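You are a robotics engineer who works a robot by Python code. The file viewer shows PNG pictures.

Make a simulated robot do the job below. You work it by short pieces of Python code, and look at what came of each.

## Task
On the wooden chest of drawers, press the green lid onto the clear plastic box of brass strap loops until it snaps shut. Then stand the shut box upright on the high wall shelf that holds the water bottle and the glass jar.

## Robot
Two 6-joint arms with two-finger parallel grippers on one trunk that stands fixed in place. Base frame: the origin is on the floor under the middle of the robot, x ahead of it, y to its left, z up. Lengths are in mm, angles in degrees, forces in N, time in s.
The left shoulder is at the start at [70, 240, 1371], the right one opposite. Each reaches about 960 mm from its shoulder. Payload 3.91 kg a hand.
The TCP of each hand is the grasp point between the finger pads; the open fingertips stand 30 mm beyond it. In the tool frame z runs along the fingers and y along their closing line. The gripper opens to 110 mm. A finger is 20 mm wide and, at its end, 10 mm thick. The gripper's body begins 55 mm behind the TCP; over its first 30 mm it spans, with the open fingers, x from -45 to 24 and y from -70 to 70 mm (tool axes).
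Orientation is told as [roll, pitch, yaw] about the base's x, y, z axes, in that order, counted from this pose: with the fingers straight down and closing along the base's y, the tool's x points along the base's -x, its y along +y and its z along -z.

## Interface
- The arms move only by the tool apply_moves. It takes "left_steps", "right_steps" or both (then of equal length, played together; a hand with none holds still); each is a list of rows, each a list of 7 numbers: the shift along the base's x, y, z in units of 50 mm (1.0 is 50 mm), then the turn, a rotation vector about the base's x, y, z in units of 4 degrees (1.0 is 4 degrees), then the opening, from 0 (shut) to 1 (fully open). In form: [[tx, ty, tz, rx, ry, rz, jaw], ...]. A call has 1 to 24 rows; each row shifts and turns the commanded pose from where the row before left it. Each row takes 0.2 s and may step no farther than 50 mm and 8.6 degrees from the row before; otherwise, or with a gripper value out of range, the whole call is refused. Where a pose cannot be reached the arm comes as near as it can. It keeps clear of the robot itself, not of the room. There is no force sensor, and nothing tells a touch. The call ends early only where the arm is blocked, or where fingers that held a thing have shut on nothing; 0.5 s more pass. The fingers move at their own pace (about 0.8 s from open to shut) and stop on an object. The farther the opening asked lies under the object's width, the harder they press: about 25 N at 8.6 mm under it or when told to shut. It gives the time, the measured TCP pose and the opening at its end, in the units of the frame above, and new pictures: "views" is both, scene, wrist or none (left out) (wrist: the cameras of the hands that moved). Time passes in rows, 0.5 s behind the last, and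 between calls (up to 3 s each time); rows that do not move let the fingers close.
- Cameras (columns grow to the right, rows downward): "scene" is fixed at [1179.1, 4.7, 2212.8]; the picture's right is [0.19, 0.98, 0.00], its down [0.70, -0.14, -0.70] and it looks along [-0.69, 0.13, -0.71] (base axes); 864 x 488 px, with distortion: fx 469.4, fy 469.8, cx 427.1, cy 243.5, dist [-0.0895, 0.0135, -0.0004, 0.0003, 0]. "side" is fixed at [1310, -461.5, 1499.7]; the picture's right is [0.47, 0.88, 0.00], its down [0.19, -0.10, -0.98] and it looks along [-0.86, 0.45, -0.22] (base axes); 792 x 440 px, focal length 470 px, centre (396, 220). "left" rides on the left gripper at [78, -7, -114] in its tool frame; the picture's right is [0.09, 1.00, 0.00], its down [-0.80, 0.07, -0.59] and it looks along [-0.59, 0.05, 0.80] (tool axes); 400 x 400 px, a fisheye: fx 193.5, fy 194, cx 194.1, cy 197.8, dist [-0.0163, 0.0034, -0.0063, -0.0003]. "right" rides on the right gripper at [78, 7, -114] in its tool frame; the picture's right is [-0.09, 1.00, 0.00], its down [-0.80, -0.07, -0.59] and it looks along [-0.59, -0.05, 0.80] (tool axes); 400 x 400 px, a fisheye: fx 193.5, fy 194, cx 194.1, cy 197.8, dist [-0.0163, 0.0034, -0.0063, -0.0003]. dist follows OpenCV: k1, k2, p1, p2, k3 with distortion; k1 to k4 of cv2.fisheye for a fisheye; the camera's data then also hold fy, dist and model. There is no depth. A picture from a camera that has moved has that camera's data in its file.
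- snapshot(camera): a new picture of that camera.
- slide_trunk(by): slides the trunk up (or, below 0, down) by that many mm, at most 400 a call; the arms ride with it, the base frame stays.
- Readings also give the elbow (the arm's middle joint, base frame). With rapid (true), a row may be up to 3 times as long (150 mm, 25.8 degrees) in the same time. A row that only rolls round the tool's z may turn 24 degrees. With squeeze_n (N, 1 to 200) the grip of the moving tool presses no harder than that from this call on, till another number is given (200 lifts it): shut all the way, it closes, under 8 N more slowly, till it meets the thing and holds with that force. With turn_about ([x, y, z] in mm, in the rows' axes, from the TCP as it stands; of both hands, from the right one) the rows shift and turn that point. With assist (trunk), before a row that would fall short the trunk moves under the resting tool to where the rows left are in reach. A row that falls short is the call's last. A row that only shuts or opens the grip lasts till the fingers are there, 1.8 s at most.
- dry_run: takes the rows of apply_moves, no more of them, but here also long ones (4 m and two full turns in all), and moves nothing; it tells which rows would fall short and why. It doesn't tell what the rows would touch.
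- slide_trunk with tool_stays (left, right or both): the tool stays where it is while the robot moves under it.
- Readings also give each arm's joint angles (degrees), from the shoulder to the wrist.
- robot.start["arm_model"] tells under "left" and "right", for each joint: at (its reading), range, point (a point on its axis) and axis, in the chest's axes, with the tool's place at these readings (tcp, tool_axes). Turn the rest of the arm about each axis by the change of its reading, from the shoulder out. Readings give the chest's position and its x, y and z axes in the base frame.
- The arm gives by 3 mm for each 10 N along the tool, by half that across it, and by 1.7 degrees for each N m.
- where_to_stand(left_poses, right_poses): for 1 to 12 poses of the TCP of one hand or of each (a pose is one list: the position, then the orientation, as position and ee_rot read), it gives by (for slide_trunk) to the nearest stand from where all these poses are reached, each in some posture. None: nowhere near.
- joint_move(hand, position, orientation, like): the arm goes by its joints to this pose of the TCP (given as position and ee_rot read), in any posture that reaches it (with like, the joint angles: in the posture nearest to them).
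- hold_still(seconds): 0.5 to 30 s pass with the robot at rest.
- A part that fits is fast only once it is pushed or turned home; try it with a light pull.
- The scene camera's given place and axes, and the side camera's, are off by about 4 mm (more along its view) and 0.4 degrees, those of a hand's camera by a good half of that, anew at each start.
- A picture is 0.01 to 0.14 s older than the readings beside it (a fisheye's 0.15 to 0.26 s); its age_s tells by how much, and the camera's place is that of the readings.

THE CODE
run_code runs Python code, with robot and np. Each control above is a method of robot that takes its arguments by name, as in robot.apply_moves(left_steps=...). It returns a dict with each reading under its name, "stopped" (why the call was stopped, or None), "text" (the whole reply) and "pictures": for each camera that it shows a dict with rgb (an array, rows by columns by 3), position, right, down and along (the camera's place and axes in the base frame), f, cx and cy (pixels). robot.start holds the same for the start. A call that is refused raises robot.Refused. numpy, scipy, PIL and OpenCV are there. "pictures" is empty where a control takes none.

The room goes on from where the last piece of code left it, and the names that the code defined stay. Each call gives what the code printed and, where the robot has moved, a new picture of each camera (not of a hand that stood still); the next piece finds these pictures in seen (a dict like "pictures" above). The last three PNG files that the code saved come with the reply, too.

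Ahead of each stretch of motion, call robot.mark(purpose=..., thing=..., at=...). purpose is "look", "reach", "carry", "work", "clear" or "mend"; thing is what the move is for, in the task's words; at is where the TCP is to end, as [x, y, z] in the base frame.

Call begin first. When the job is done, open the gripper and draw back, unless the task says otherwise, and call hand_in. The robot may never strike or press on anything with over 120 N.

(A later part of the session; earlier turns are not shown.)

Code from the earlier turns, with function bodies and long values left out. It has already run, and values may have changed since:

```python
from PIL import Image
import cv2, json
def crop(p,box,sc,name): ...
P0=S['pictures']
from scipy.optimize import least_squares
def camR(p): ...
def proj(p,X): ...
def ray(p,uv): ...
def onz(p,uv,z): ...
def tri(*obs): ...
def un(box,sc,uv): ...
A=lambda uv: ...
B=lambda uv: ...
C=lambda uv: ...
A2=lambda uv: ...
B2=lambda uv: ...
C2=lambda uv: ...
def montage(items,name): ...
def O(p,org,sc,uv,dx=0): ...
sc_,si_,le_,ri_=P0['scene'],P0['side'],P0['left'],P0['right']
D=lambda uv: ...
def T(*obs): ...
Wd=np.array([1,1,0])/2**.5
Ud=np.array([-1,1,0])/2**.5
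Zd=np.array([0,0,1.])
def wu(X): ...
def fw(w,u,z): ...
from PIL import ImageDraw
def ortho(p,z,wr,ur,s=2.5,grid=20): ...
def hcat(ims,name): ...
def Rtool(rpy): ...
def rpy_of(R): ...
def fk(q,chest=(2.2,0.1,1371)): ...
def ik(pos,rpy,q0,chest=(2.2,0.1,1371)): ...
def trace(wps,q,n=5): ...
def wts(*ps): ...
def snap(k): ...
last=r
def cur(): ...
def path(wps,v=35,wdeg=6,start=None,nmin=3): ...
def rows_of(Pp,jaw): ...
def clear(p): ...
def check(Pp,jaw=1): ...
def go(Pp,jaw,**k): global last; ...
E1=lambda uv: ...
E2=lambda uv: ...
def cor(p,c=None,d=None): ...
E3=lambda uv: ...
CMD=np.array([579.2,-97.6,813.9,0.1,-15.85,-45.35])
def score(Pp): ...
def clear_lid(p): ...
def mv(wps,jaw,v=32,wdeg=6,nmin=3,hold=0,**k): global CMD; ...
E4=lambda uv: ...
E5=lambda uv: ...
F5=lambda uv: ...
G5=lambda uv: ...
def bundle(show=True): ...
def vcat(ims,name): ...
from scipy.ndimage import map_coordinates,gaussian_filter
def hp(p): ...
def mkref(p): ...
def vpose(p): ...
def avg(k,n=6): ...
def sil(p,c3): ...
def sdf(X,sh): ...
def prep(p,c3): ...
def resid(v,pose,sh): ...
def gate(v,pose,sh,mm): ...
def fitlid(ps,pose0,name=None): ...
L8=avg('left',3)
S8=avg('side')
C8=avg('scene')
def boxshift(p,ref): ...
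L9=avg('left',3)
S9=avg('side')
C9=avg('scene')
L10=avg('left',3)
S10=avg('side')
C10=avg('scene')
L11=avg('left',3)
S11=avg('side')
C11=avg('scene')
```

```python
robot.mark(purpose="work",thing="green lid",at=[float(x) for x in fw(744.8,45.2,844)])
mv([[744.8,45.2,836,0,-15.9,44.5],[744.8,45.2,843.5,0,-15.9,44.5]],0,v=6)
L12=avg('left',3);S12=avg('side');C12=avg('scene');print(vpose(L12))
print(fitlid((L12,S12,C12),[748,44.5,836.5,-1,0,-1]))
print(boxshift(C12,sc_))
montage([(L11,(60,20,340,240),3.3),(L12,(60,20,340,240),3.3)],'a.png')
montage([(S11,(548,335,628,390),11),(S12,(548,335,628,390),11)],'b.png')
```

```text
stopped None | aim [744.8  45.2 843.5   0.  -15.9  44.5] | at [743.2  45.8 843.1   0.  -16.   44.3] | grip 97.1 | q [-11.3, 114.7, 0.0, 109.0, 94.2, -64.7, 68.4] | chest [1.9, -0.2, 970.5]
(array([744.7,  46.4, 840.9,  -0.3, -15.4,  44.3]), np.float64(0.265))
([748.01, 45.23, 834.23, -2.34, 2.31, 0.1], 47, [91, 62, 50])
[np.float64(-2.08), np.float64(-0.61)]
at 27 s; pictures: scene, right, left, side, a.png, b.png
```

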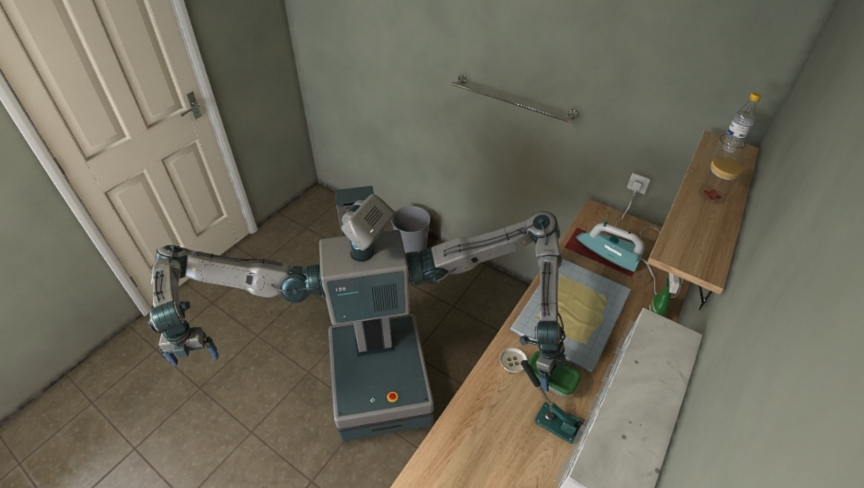

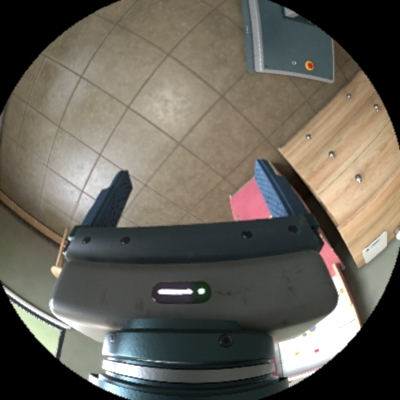

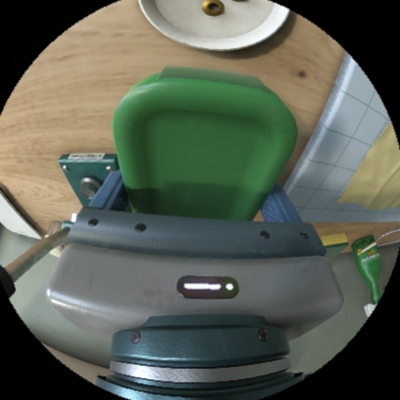

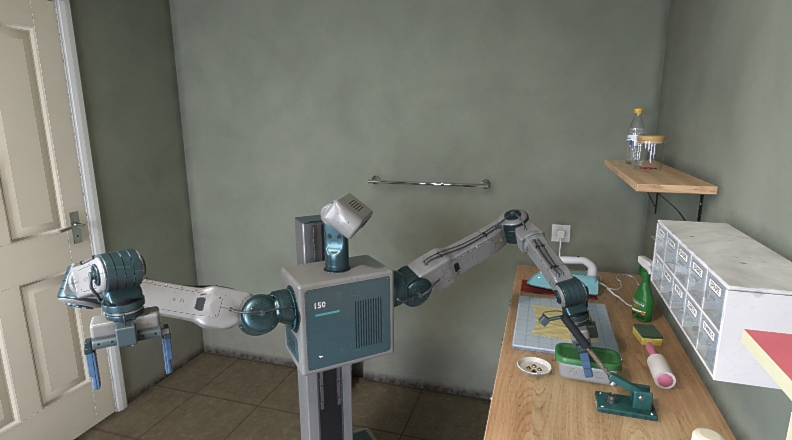

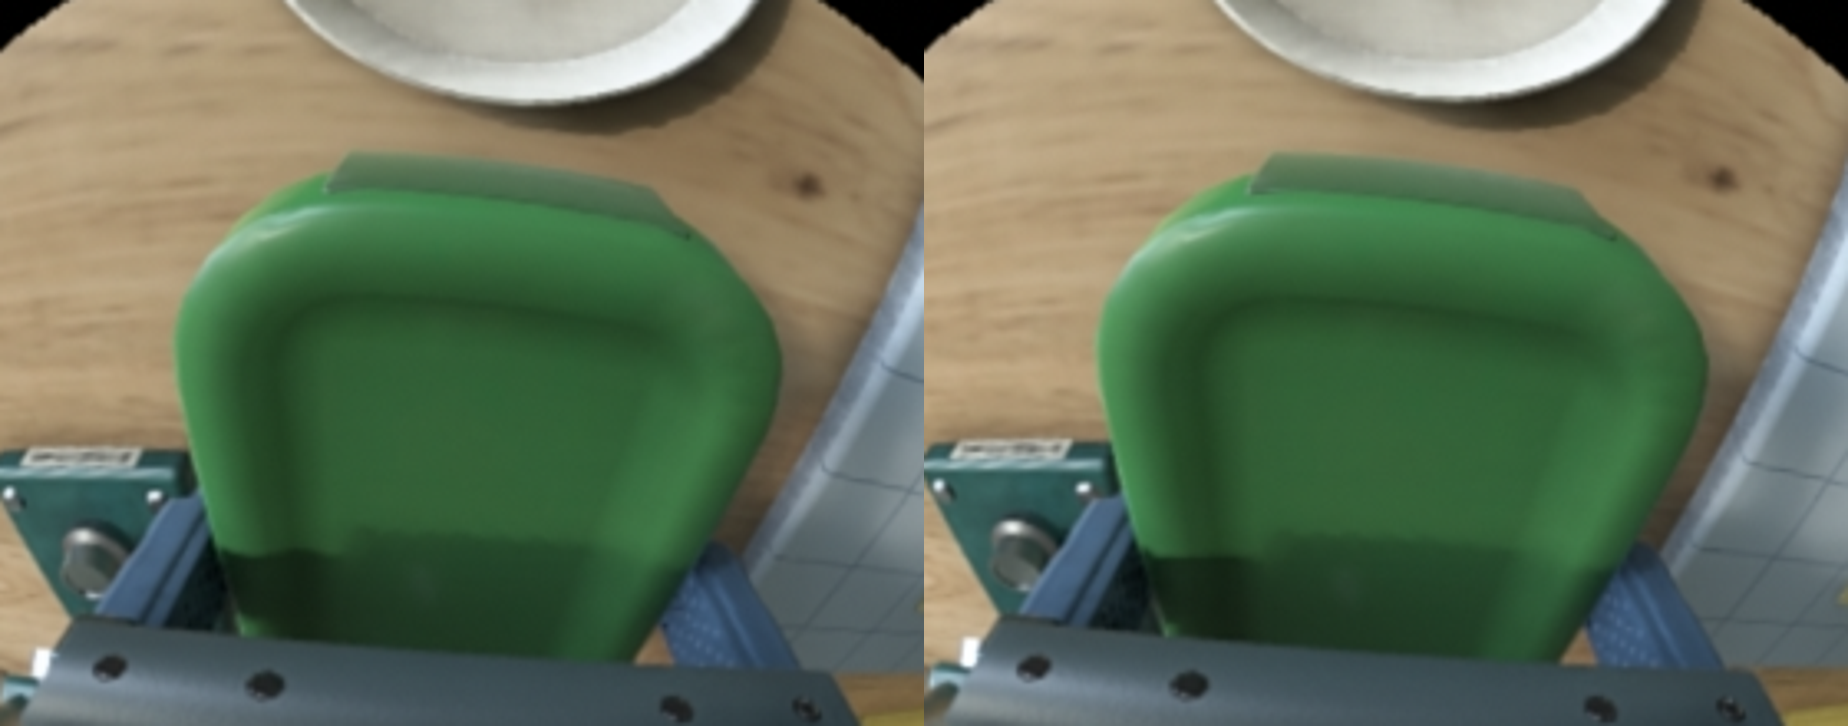

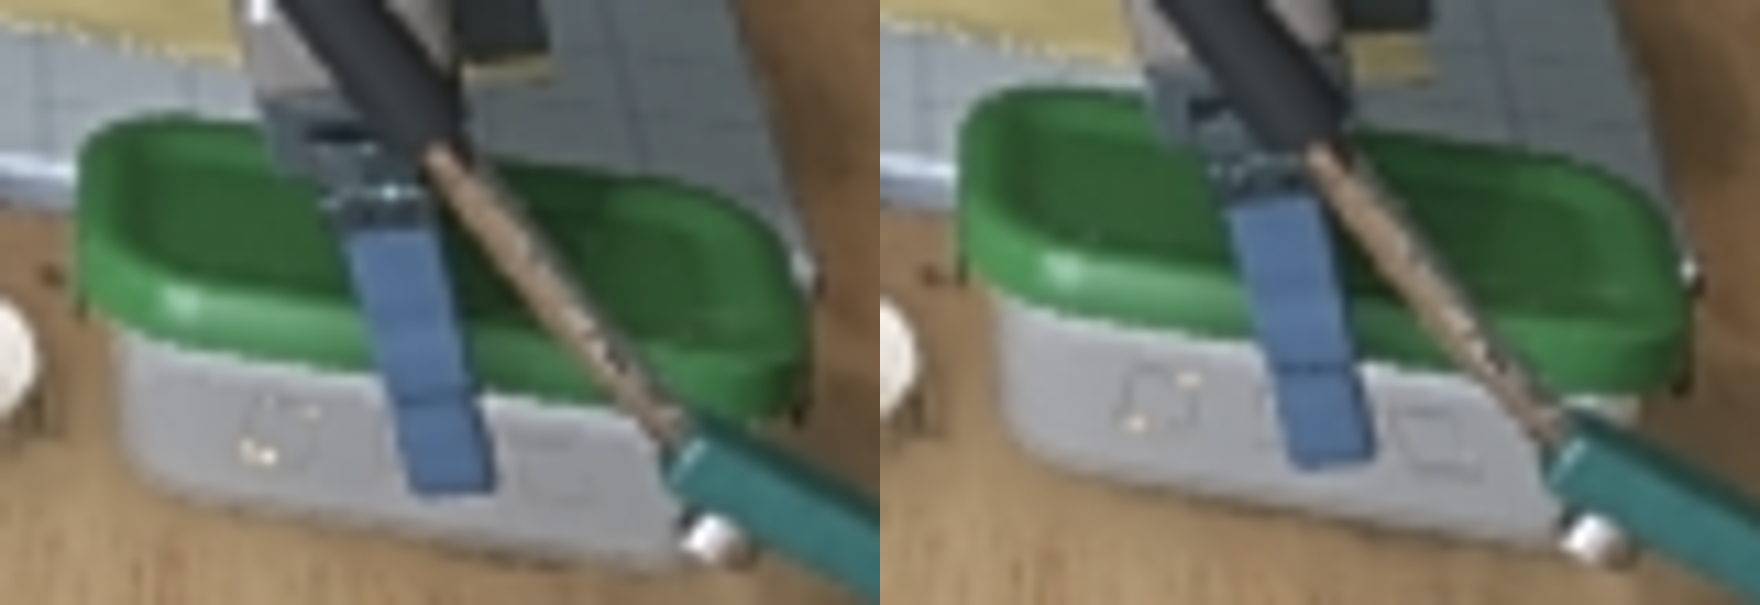

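```python
def shift(a,b,box):
    A_=a['rgb'].astype(float);B_=b['rgb'].astype(float);U,V=np.meshgrid(np.arange(box[0],box[2]),np.arange(box[1],box[3]))
    def r(d):
        x=np.stack([map_coordinates(B_[...,k],[V+d[1],U+d[0]],order=1)-A_[V,U,k] for k in range(3)]);return (x-x.mean((1,2),keepdims=True)).ravel()
    return np.round(least_squares(r,[0.1,-2.4],loss='soft_l1',f_scale=5).x,2).tolist()
for nm,b in(('lid L',(559,356,572,368)),('lid R',(611,361,620,370)),('box L',(558,371,576,380)),('loop R',(594,373,604,381))): print(nm,shift(S11,S12,b))
for cz in(1291,1321,1351,1371):
    st=CMD+[0,0,cz-971,0,0,0]
    Pp=path([[785,85,1345,0,-15.9,44.6],[845,170,1400,0,-15.9,44.8],[925,295,1400,0,-15.9,45],[949,335,1380,0,-15.9,45]],v=32,start=st)
    q=last['left_joint angles'];Q=[];E=[]
    for p in list(Pp)+[np.array([949,335,1363,0,-15.9,45]),np.array([930,335,1430,0,-15.9,45]),np.array([850,250,1480,0,-10,40])]:
        q,e=ik(fw(*p[:3]),p[3:],q,(1.5,0,cz));Q.append(q);E.append(e)
    Q=np.array(Q);print(cz,len(Pp),'min',Q.min(0),'max',Q.max(0),'dq',np.abs(np.diff(Q[:-3],axis=0)).max(),max(E))
```

```text
lid L [0.07, -2.97]
lid R [0.17, -2.6]
box L [0.21, -2.82]
loop R [-0.39, -2.63]
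1291 19 min [-29.6 115.9   0.   21.9  95.1 -98.2  -7.8] max [ -1.7 128.9   0.  108.7 133.  -63.4  68.7] dq 9.341202675523455 4.182852353648638e-11
1321 18 min [-25.  115.9   0.   31.9  95.1 -96.   -3. ] max [ -1.1 125.7   0.  108.7 127.8 -63.4  68.7] dq 8.334484167020335 8.641417680583389e-12
1351 17 min [-22.1 115.3   0.   37.8  95.1 -94.4  -0.2] max [ -0.4 122.2   0.  108.7 123.8 -63.4  68.7] dq 7.772582720796784 1.9118180797354228e-11
1371 17 min [-20.8 113.6   0.   40.6  95.1 -93.7   1.4] max [  0.2 119.8   0.  108.7 121.4 -63.4  68.7] dq 7.17351886897724 1.2421402696451904e-11
at 27 s; pictures: none, as the robot has not moved
```

```python
robot.mark(purpose="carry",thing="shut box",at=[float(x) for x in fw(949,335,1366)])
last=robot.slide_trunk(by=380);print(last['text'])
CMD=CMD+[0,0,380,0,0,0];print(cur(),CMD)
L13=avg('left',2);S13=avg('side');C13=avg('scene')
c=proj(cor(S13),fw(748,45,1200))[0].astype(int);c2=proj(cor(C13),fw(748,45,1200))[0].astype(int)
montage([(S13,(c[0]-50,c[1]-40,c[0]+50,c[1]+30),10),(C13,(c2[0]-50,c2[1]-45,c2[0]+50,c2[1]+40),8)],'a.png')
hcat([ortho(C13,1307.8,(820,1100),(170,700),1.8,20),ortho(P0['left'],1307.8,(820,1100),(170,700),1.8,20)],'b.png')
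```

```text
clock: 32.2
left_position: [494.0, 559.6, 1222.2]
left_ee_rot: [0.0, -16.1, 44.3]
left_grip_width: 97.1
left_joint angles: [-11.2, 114.6, 0.0, 109.2, 94.1, -64.7, 68.5]
left_elbow: [122.9, 613.1, 1516.0]
right_position: [353.0, -528.6, 1419.6]
right_ee_rot: [0.0, 0.1, 0.0]
right_grip_width: 110.0
right_joint angles: [26.5, 110.2, 0.0, 109.5, 117.7, -108.5, 19.3]
right_elbow: [24.8, -626.3, 1483.2]
trunk travel left (down, up): [-846.0, 94.0]
chest position: [2.6, 0.8, 1350.0]
chest axes: [[1.0, 0.0, -0.0017], [0.0, 1.0, -0.0004], [0.0017, 0.0004, 1.0]]
[ 745.    46.4 1222.2    0.   -16.1   44.3] [ 744.8   45.2 1223.5    0.   -15.9   44.5]
at 32 s; pictures: scene, right, left, side, a.png, b.png
```

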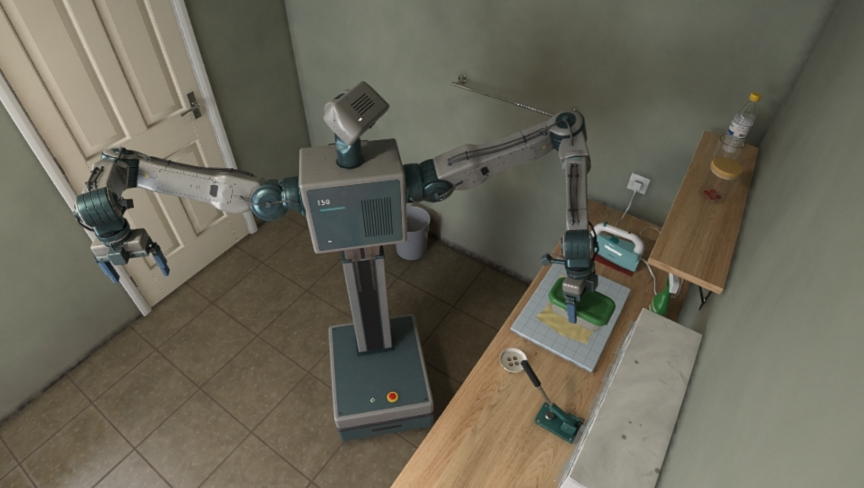

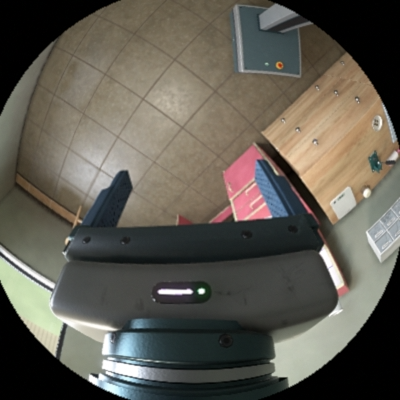

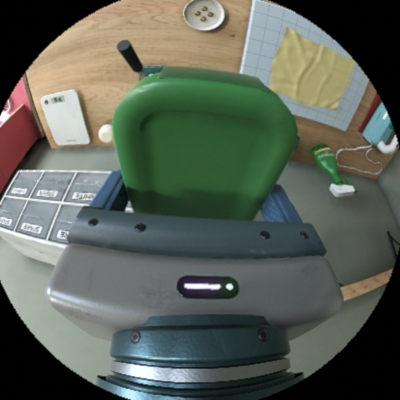

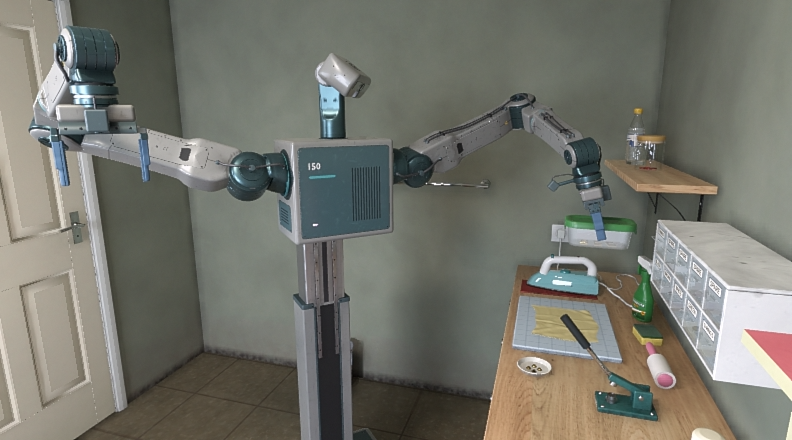

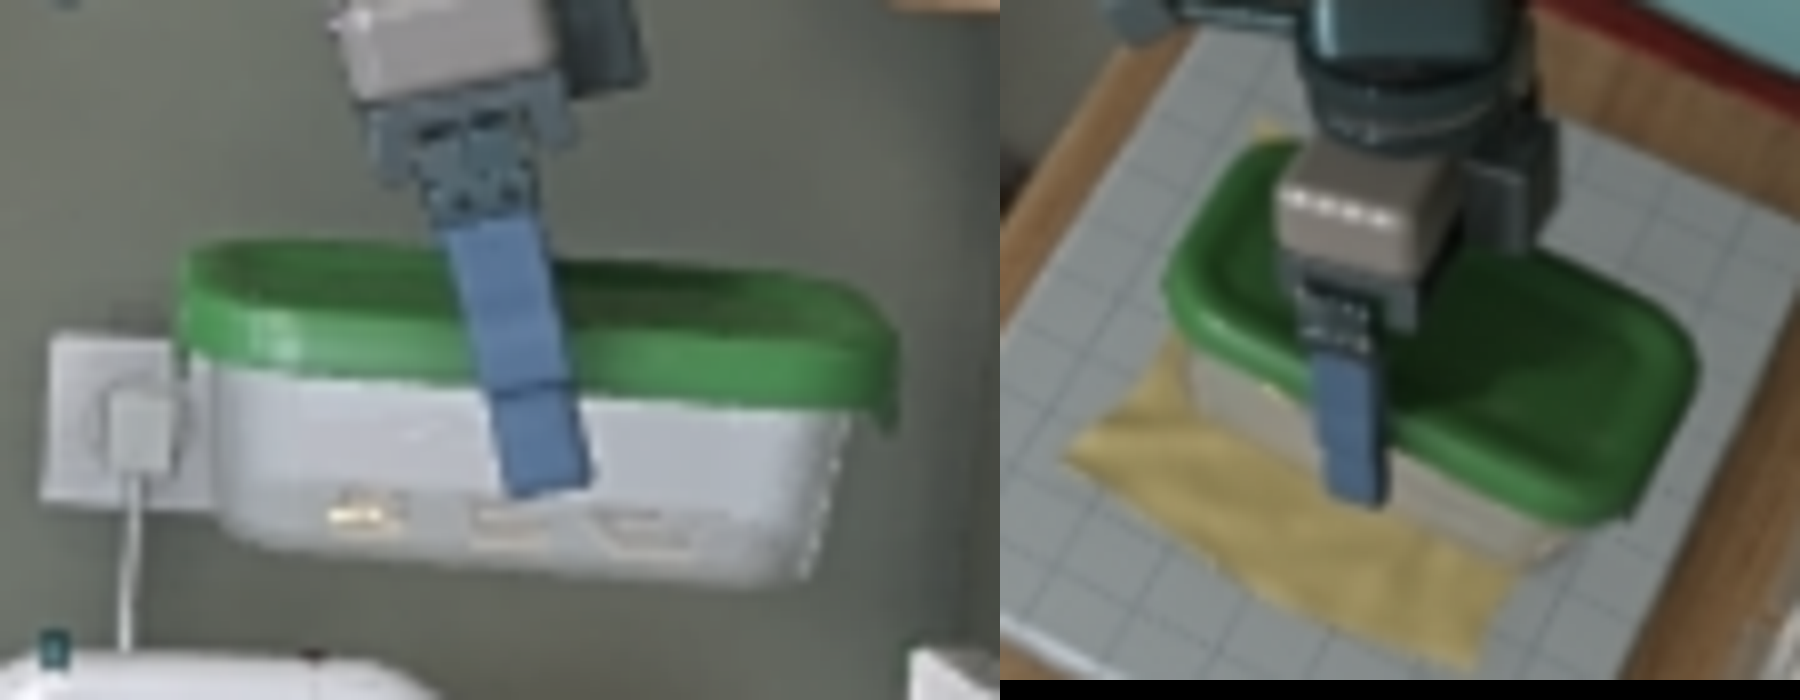

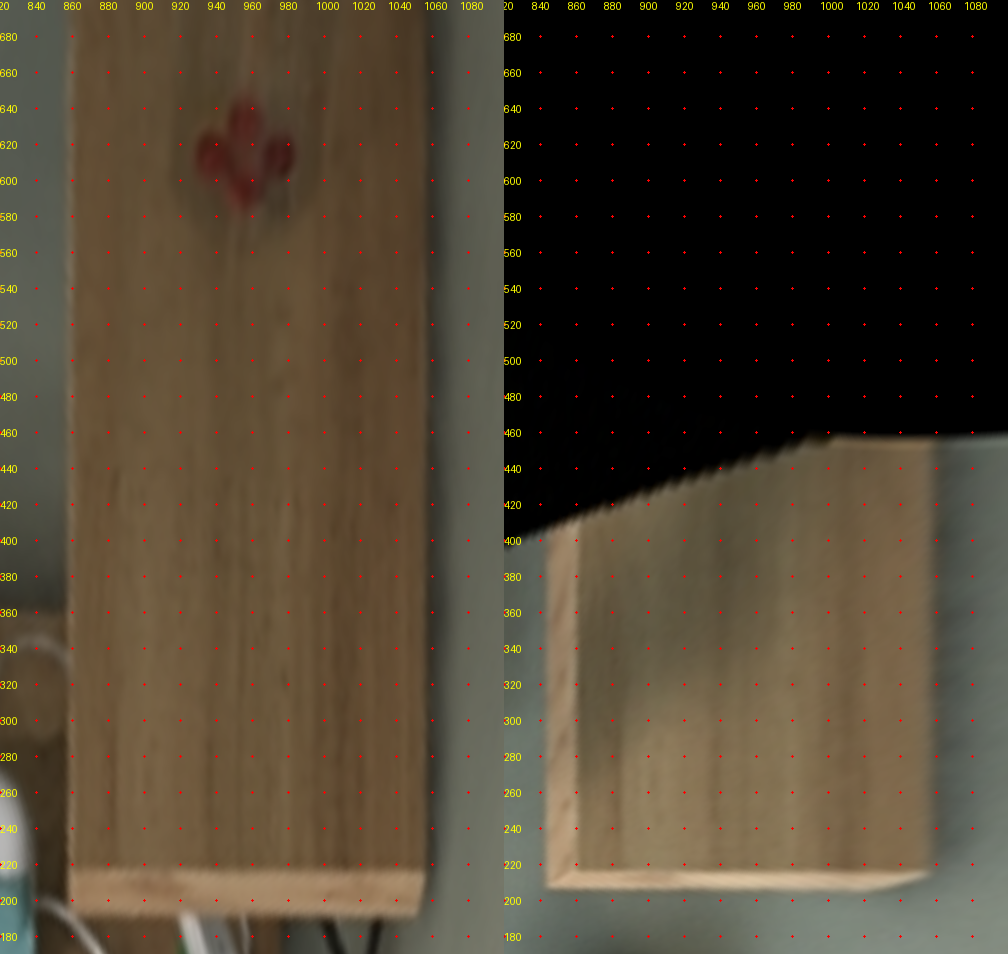

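```python
WP=[[785,85,1345,0,-15.9,44.6],[845,170,1400,0,-15.9,44.8],[925,295,1400,0,-16,45.2],[949,335,1378,0,-16,45.4]]
Pp=path(WP,v=30,start=CMD)
def gap(p,lo,hi):
    a=np.array([p[0]-82,p[1]-65,p[2]-58]);b=np.array([p[0]+91,p[1]+65,p[2]+12])
    return round(np.linalg.norm(np.maximum(np.maximum(np.array(lo)-b,a-np.array(hi)),0)))
print([gap(p,(859,216,1286),(1060,1016,1308)) for p in Pp],[gap(p,(899,-420,1055),(1060,112,1228)) for p in Pp])
d=robot.dry_run(left_steps=rows_of(Pp,0))['text'];print(d)
assert 'every row is in reach' in d
mv(WP,0,v=30)
L14=avg('left',2);S14=avg('side');C14=avg('scene')
montage([(S14,(600,110,730,210),8),(C14,(640,160,760,300),6)],'a.png')
def vortho(p,u,wr,zr,s=4,grid=10):
    ws=np.arange(wr[0],wr[1],1/s);zs=np.arange(zr[1],zr[0],-1/s);Wg,Zg=np.meshgrid(ws,zs)
    uv=proj(cor(p),(Wg[...,None]*Wd+u*Ud+Zg[...,None]*Zd).reshape(-1,3)).reshape(*Wg.shape,2).astype(np.float32)
    im=Image.fromarray(cv2.remap(p['rgb'],uv[...,0],uv[...,1],cv2.INTER_CUBIC));d=ImageDraw.Draw(im)
    for w in range(wr[0],wr[1],grid*2):
        d.text(((w-wr[0])*s-8,0),str(w),fill='yellow')
        for z in range(zr[0],zr[1],grid):
            x=(w-wr[0])*s;y=(zr[1]-z)*s;d.ellipse((x-1,y-1,x+1,y+1),fill='red')
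    for z in range(zr[0],zr[1],grid): d.text((0,(zr[1]-z)*s-5),str(z),fill='yellow')
    return im
vortho(S14,302,(830,1090),(1280,1420),5).save('b.png')
```

```text
[120, 113, 101, 92, 81, 69, 55, 37, 28, 34, 34, 34, 34, 34, 34, 29, 17, 12] [63, 61, 55, 47, 49, 60, 74, 91, 106, 114, 114, 119, 129, 142, 158, 172, 180, 183]
every row is in reach
stopped None | aim [ 949.   335.  1378.     0.   -16.    45.4] | at [ 953.   336.  1377.5    0.1  -16.    45.1] | grip 97.1 | q [-22.2, 116.7, 0.0, 37.3, 124.0, -79.7, -0.5] | chest [2.4, 1.1, 1350.0]
at 36 s; pictures: scene, left, side, a.png, b.png
```

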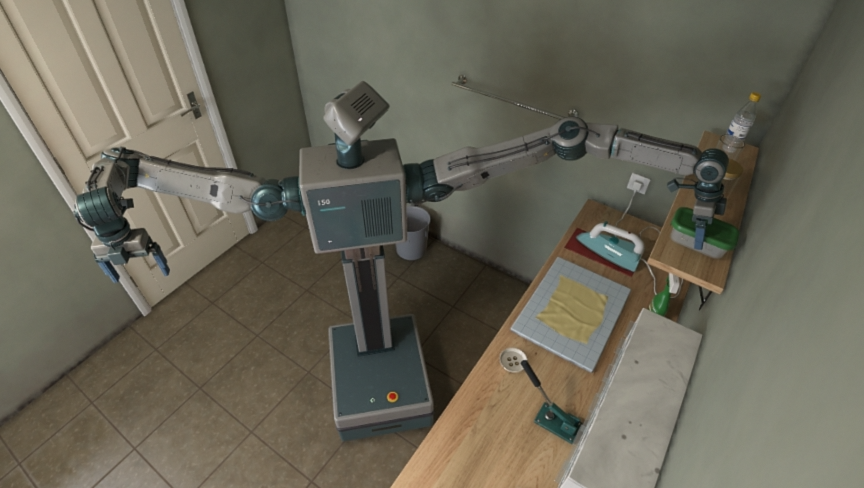

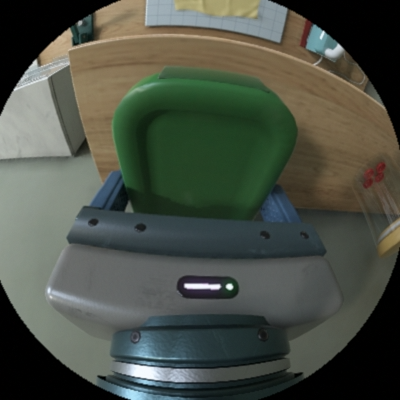

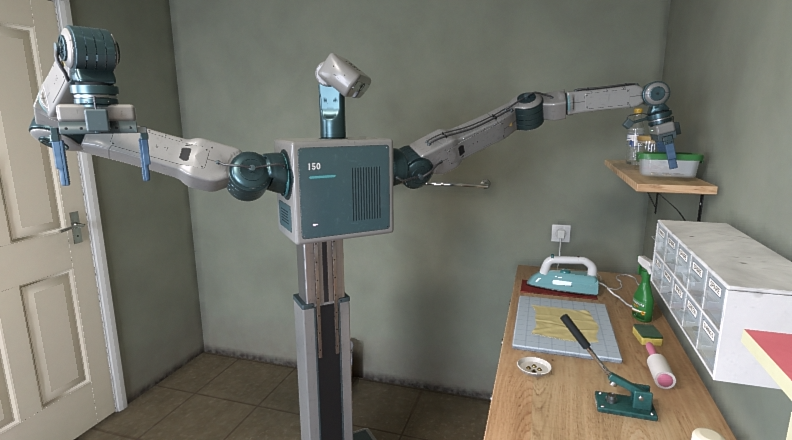

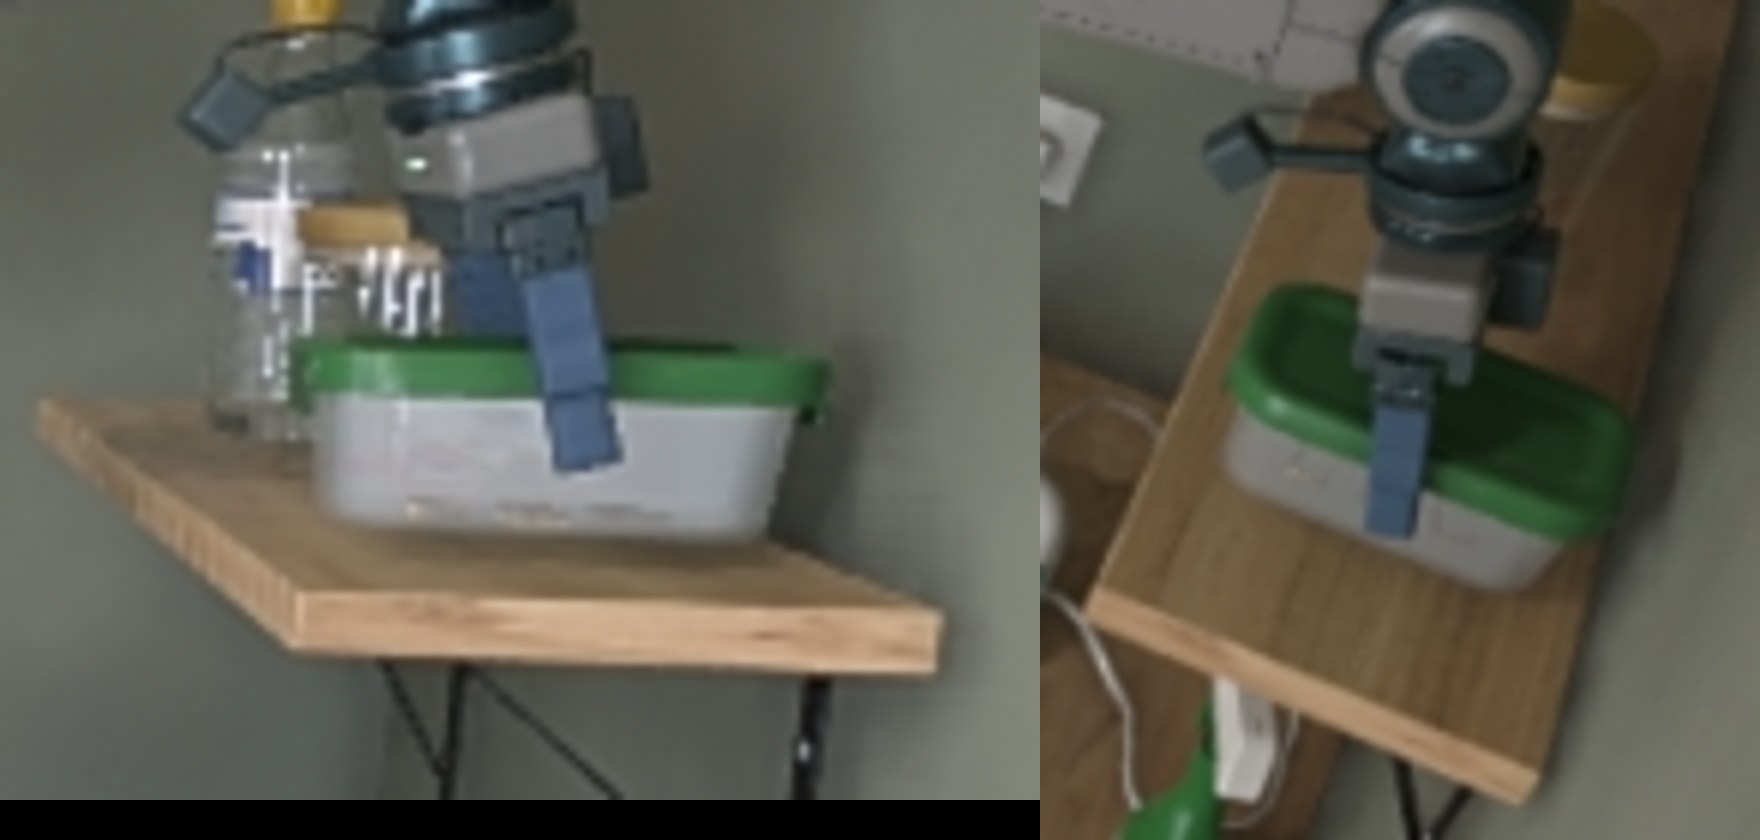

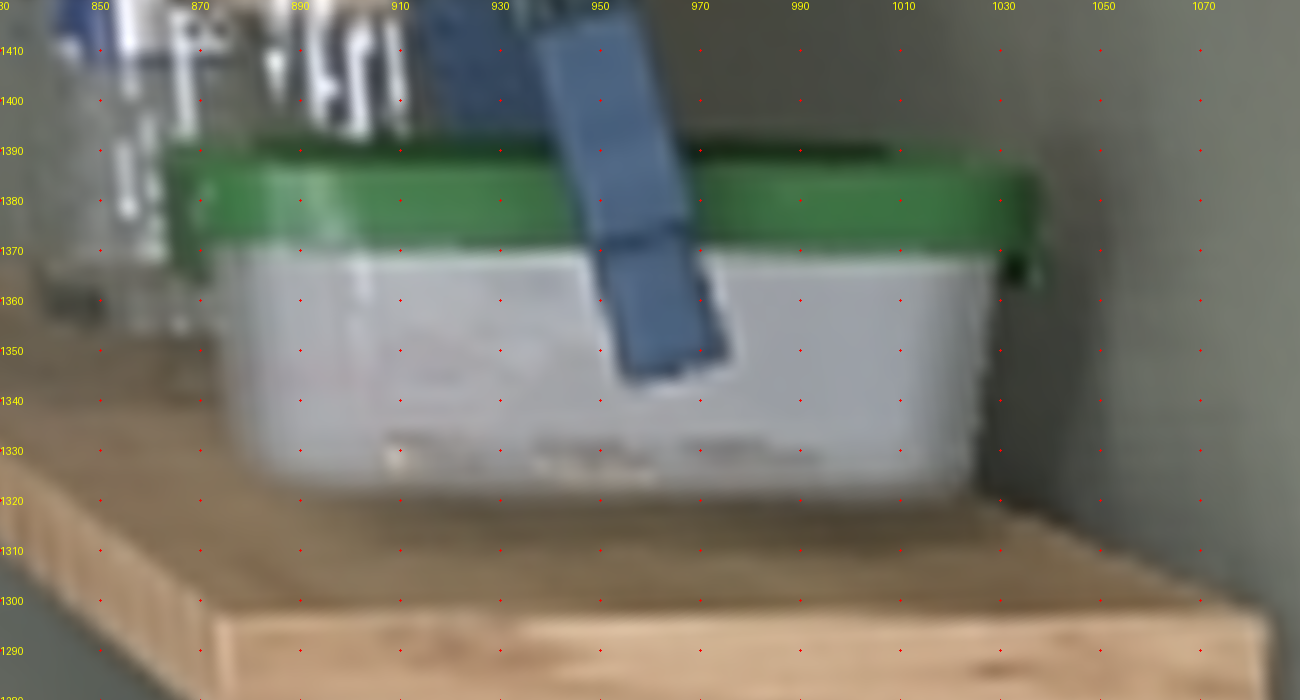

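```python
mv([[948.5,335,1364.3,0,-16,45.4]],0,v=5)
L15=avg('left',2);S15=avg('side')
vortho(S15,302,(830,1090),(1280,1420),5).save('b.png')
WR=[[938,335,1400,0,-16,45.4],[915,330,1435,0,-15,45],[850,265,1470,0,-10,38],[770,165,1480,0,-4,25]]
Pp=path(WR,v=30,start=CMD);check(Pp)
```

```text
stopped None | aim [ 948.5  335.  1364.3    0.   -16.    45.4] | at [ 950.6  335.9 1366.    -0.1  -16.4   45.1] | grip 97.1 | q [-20.2, 115.3, 0.0, 40.1, 121.3, -78.4, 1.1] | chest [2.4, 0.8, 1350.1]
[ 948.5  335.  1364.3    0.   -16.    45.4] [-20.  115.2   0.   40.9 120.8 -78.6   2.1] 0.0 lever 535
[ 946.1  335.  1376.1    0.   -16.    45.4] [-19.4 115.8   0.   40.4 120.8 -79.7   1.9] 0.0 lever 541
[ 937.6  335.  1401.     0.   -16.    45.4] [-16.8 116.9   0.   40.5 119.7 -82.2   2.2] 0.0 lever 552
[ 922.   332.1 1427.3    0.   -15.4   45.2] [-12.5 117.7   0.   42.5 117.4 -85.6   3.4] 0.0 lever 561
[ 904.1  324.1 1443.9    0.   -14.3   44.4] [ -7.7 118.    0.   46.4 114.6 -88.7   5.6] 0.0 lever 560
[ 884.5  305.5 1456.6    0.   -12.8   42.5] [ -3.8 118.5   0.   51.3 113.4 -91.6   7.7] 0.0 lever 550
[ 864.4  281.8 1465.9    0.   -11.2   39.9] [ -1.  119.3   0.   56.4 113.6 -94.    9.6] 0.0 lever 536
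[ 845.   259.5 1471.     0.    -9.6   37.3] [  1.3 119.9   0.   61.3 114.2 -95.7  11.4] 0.0 lever 522
[ 826.3  237.8 1474.5    0.    -8.2   34.7] [  3.  120.7   0.   65.7 115.3 -97.   12.8] 0.0 lever 509
[ 807.9  215.3 1477.3    0.    -6.8   31.8] [  3.9 121.8   0.   69.8 117.2 -97.7  13.8] 0.0 lever 496
[ 789.7  191.8 1479.2    0.    -5.5   28.7] [  4.2 123.3   0.   73.5 119.7 -97.8  14.4] 0.0 lever 484
[ 775.3  172.4 1479.9    0.    -4.4   26. ] [  4.1 124.7   0.   76.4 122.  -97.5  14.4] 0.0 lever 475
[ 770.  165. 1480.    0.   -4.   25.] [  3.9 125.3   0.   77.4 122.9 -97.3  14.4] 0.0 lever 472
every row is in reach
at 38 s; pictures: scene, left, side, b.png
```

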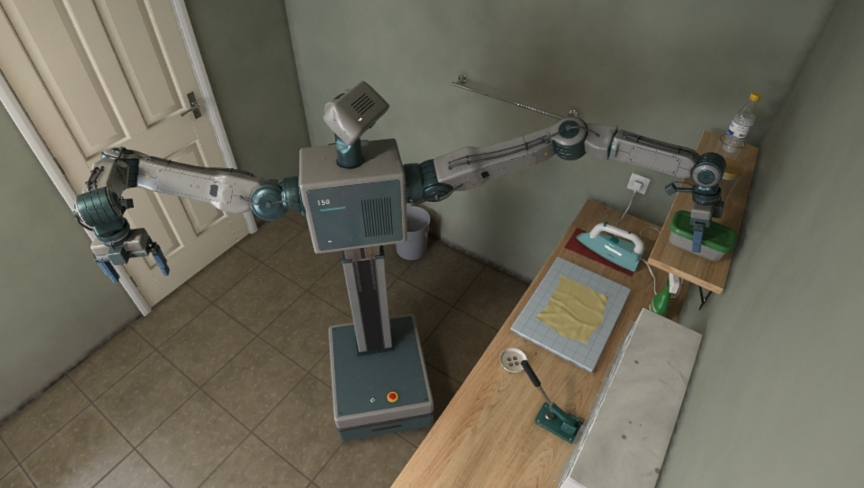

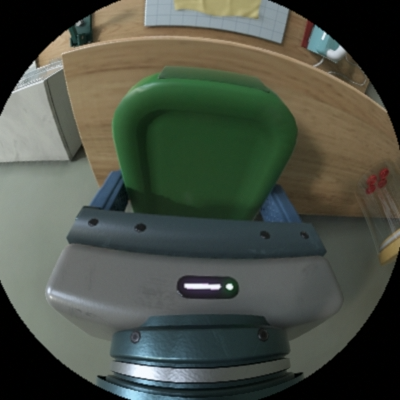

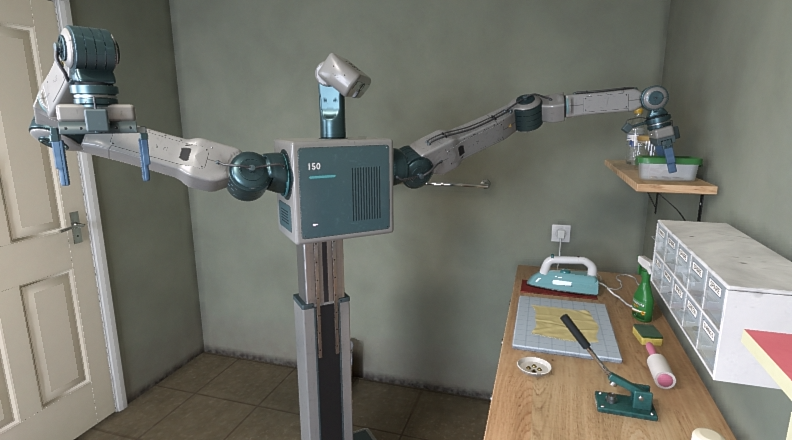

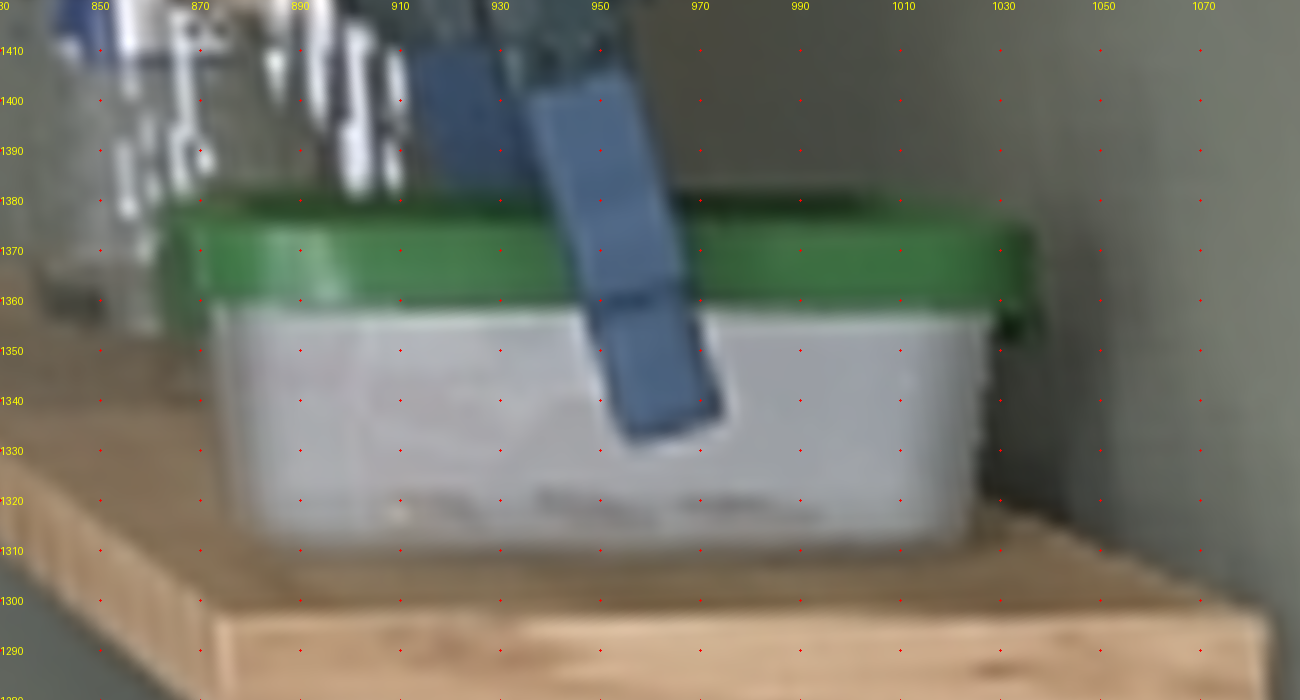

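```python
robot.mark(purpose="clear",thing="shut box",at=[float(x) for x in fw(790,200,1475)])
go(np.array([CMD,CMD]),1)
assert last['left_grip_width']>107
mv([[938,335,1402,0,-16,45.4],[918,333,1436,0,-15.3,45.2],[855,275,1467,0,-11,40],[790,200,1475,0,-7,32]],1,v=30)
L16=avg('left',2);S16=avg('side');C16=avg('scene')
montage([(S16,(600,100,730,210),8),(C16,(640,80,780,300),4)],'a.png')
vortho(S16,302,(830,1090),(1280,1420),5).save('b.png')
montage([(sc_,(440,190,720,470),3),(C16,(440,190,720,470),3)],'c.png')
```

```text
stopped None | aim [ 948.5  335.  1364.3    0.   -16.    45.4] | at [ 949.2  335.6 1364.7   -0.2  -15.9   45.1] | grip 110.0 | q [-19.6, 115.1, 0.0, 40.6, 121.0, -78.8, 1.5] | chest [2.4, 1.1, 1350.0]
stopped None | aim [ 790.  200. 1475.    0.   -7.   32.] | at [ 789.9  200.9 1477.2    0.1   -7.    32.2] | grip 110.0 | q [7.2, 121.4, 0.0, 74.8, 116.4, -98.2, 18.2] | chest [2.2, 0.9, 1350.0]
at 42 s; pictures: scene, left, side, a.png, b.png, c.png
```

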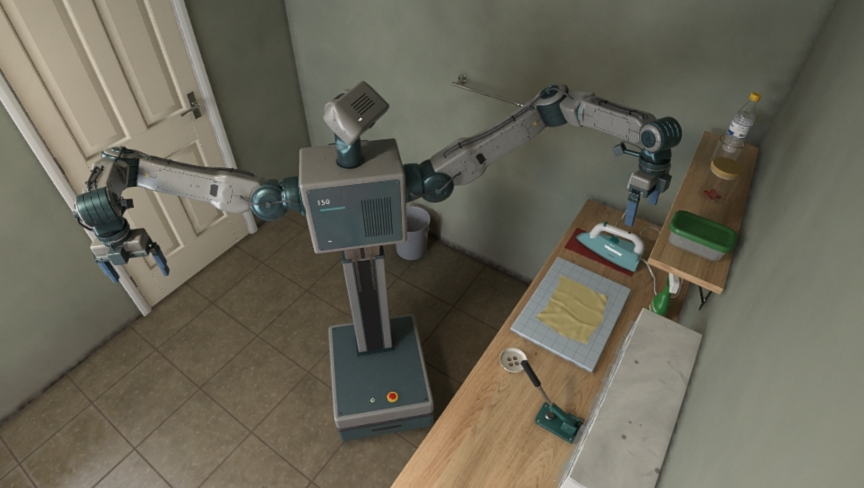

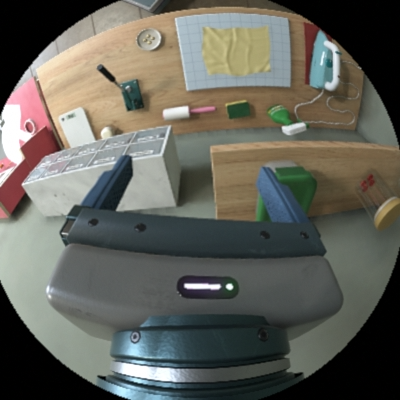

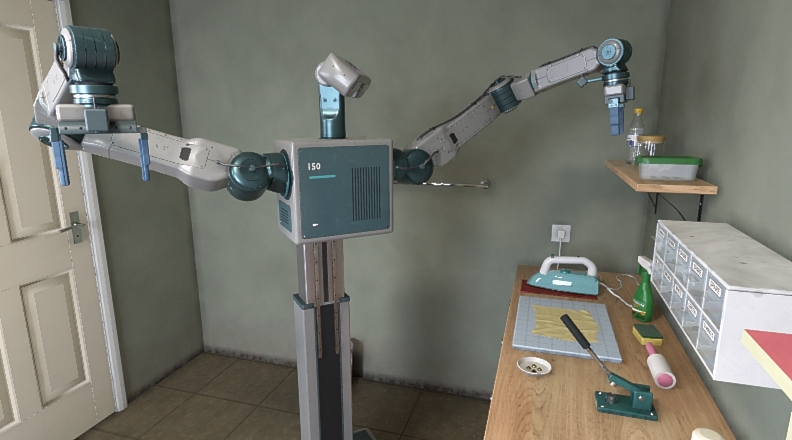

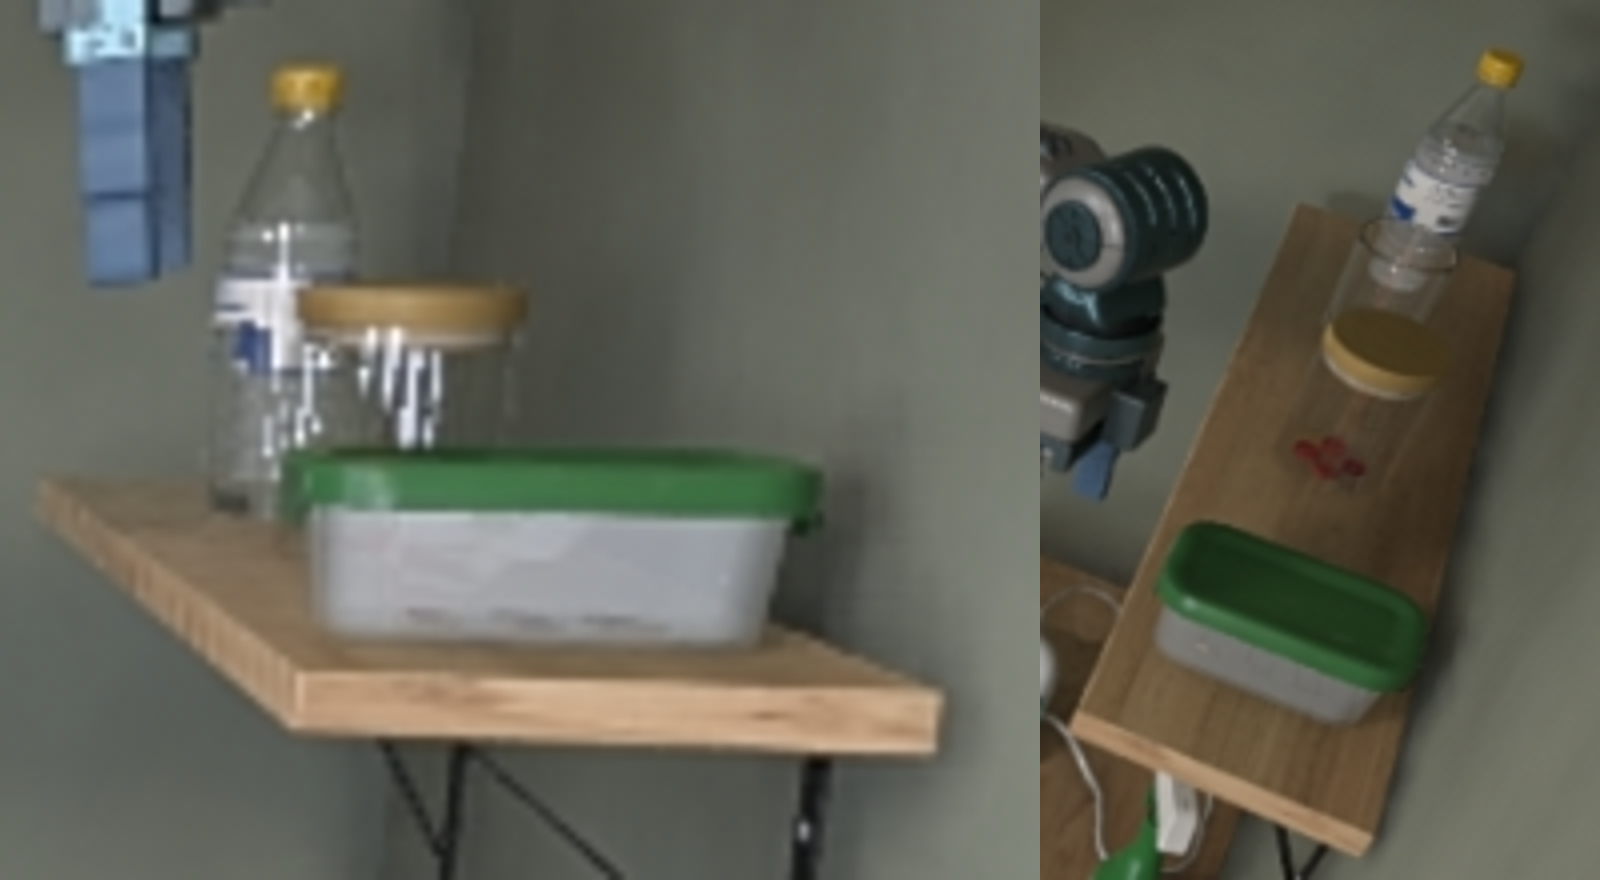

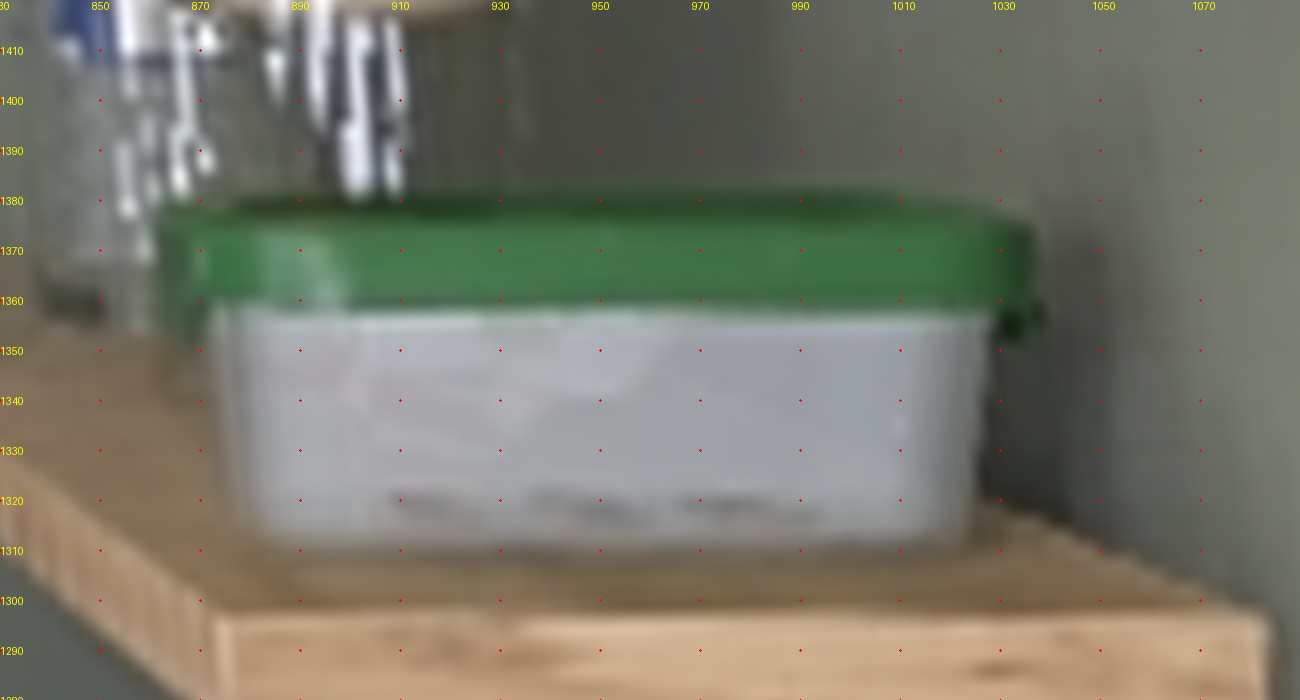

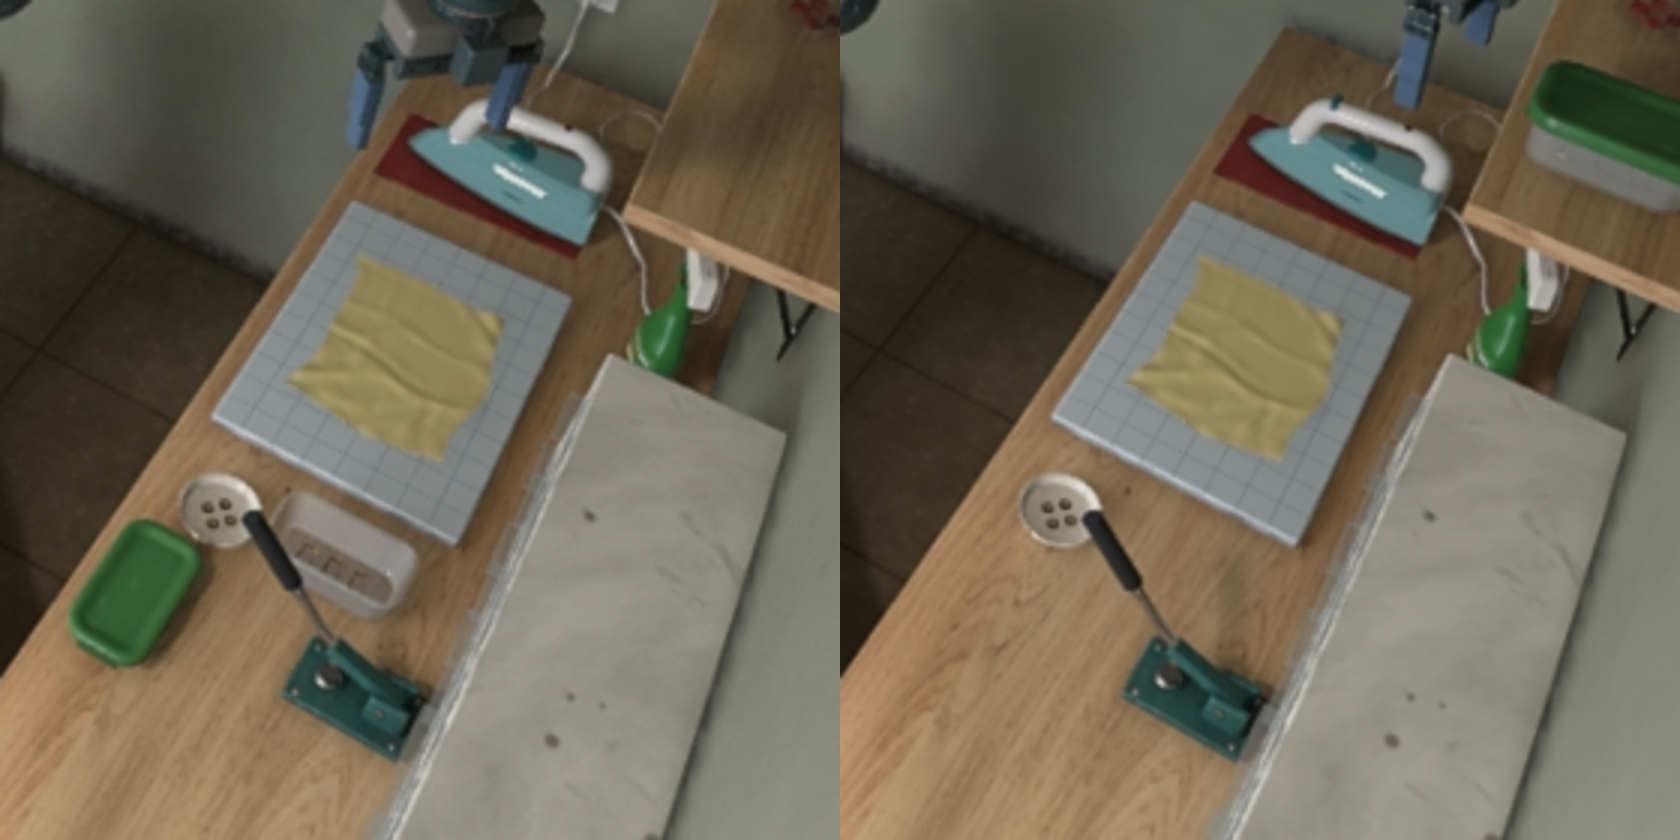

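Request:
hand_in()

```text
Handed in.
```

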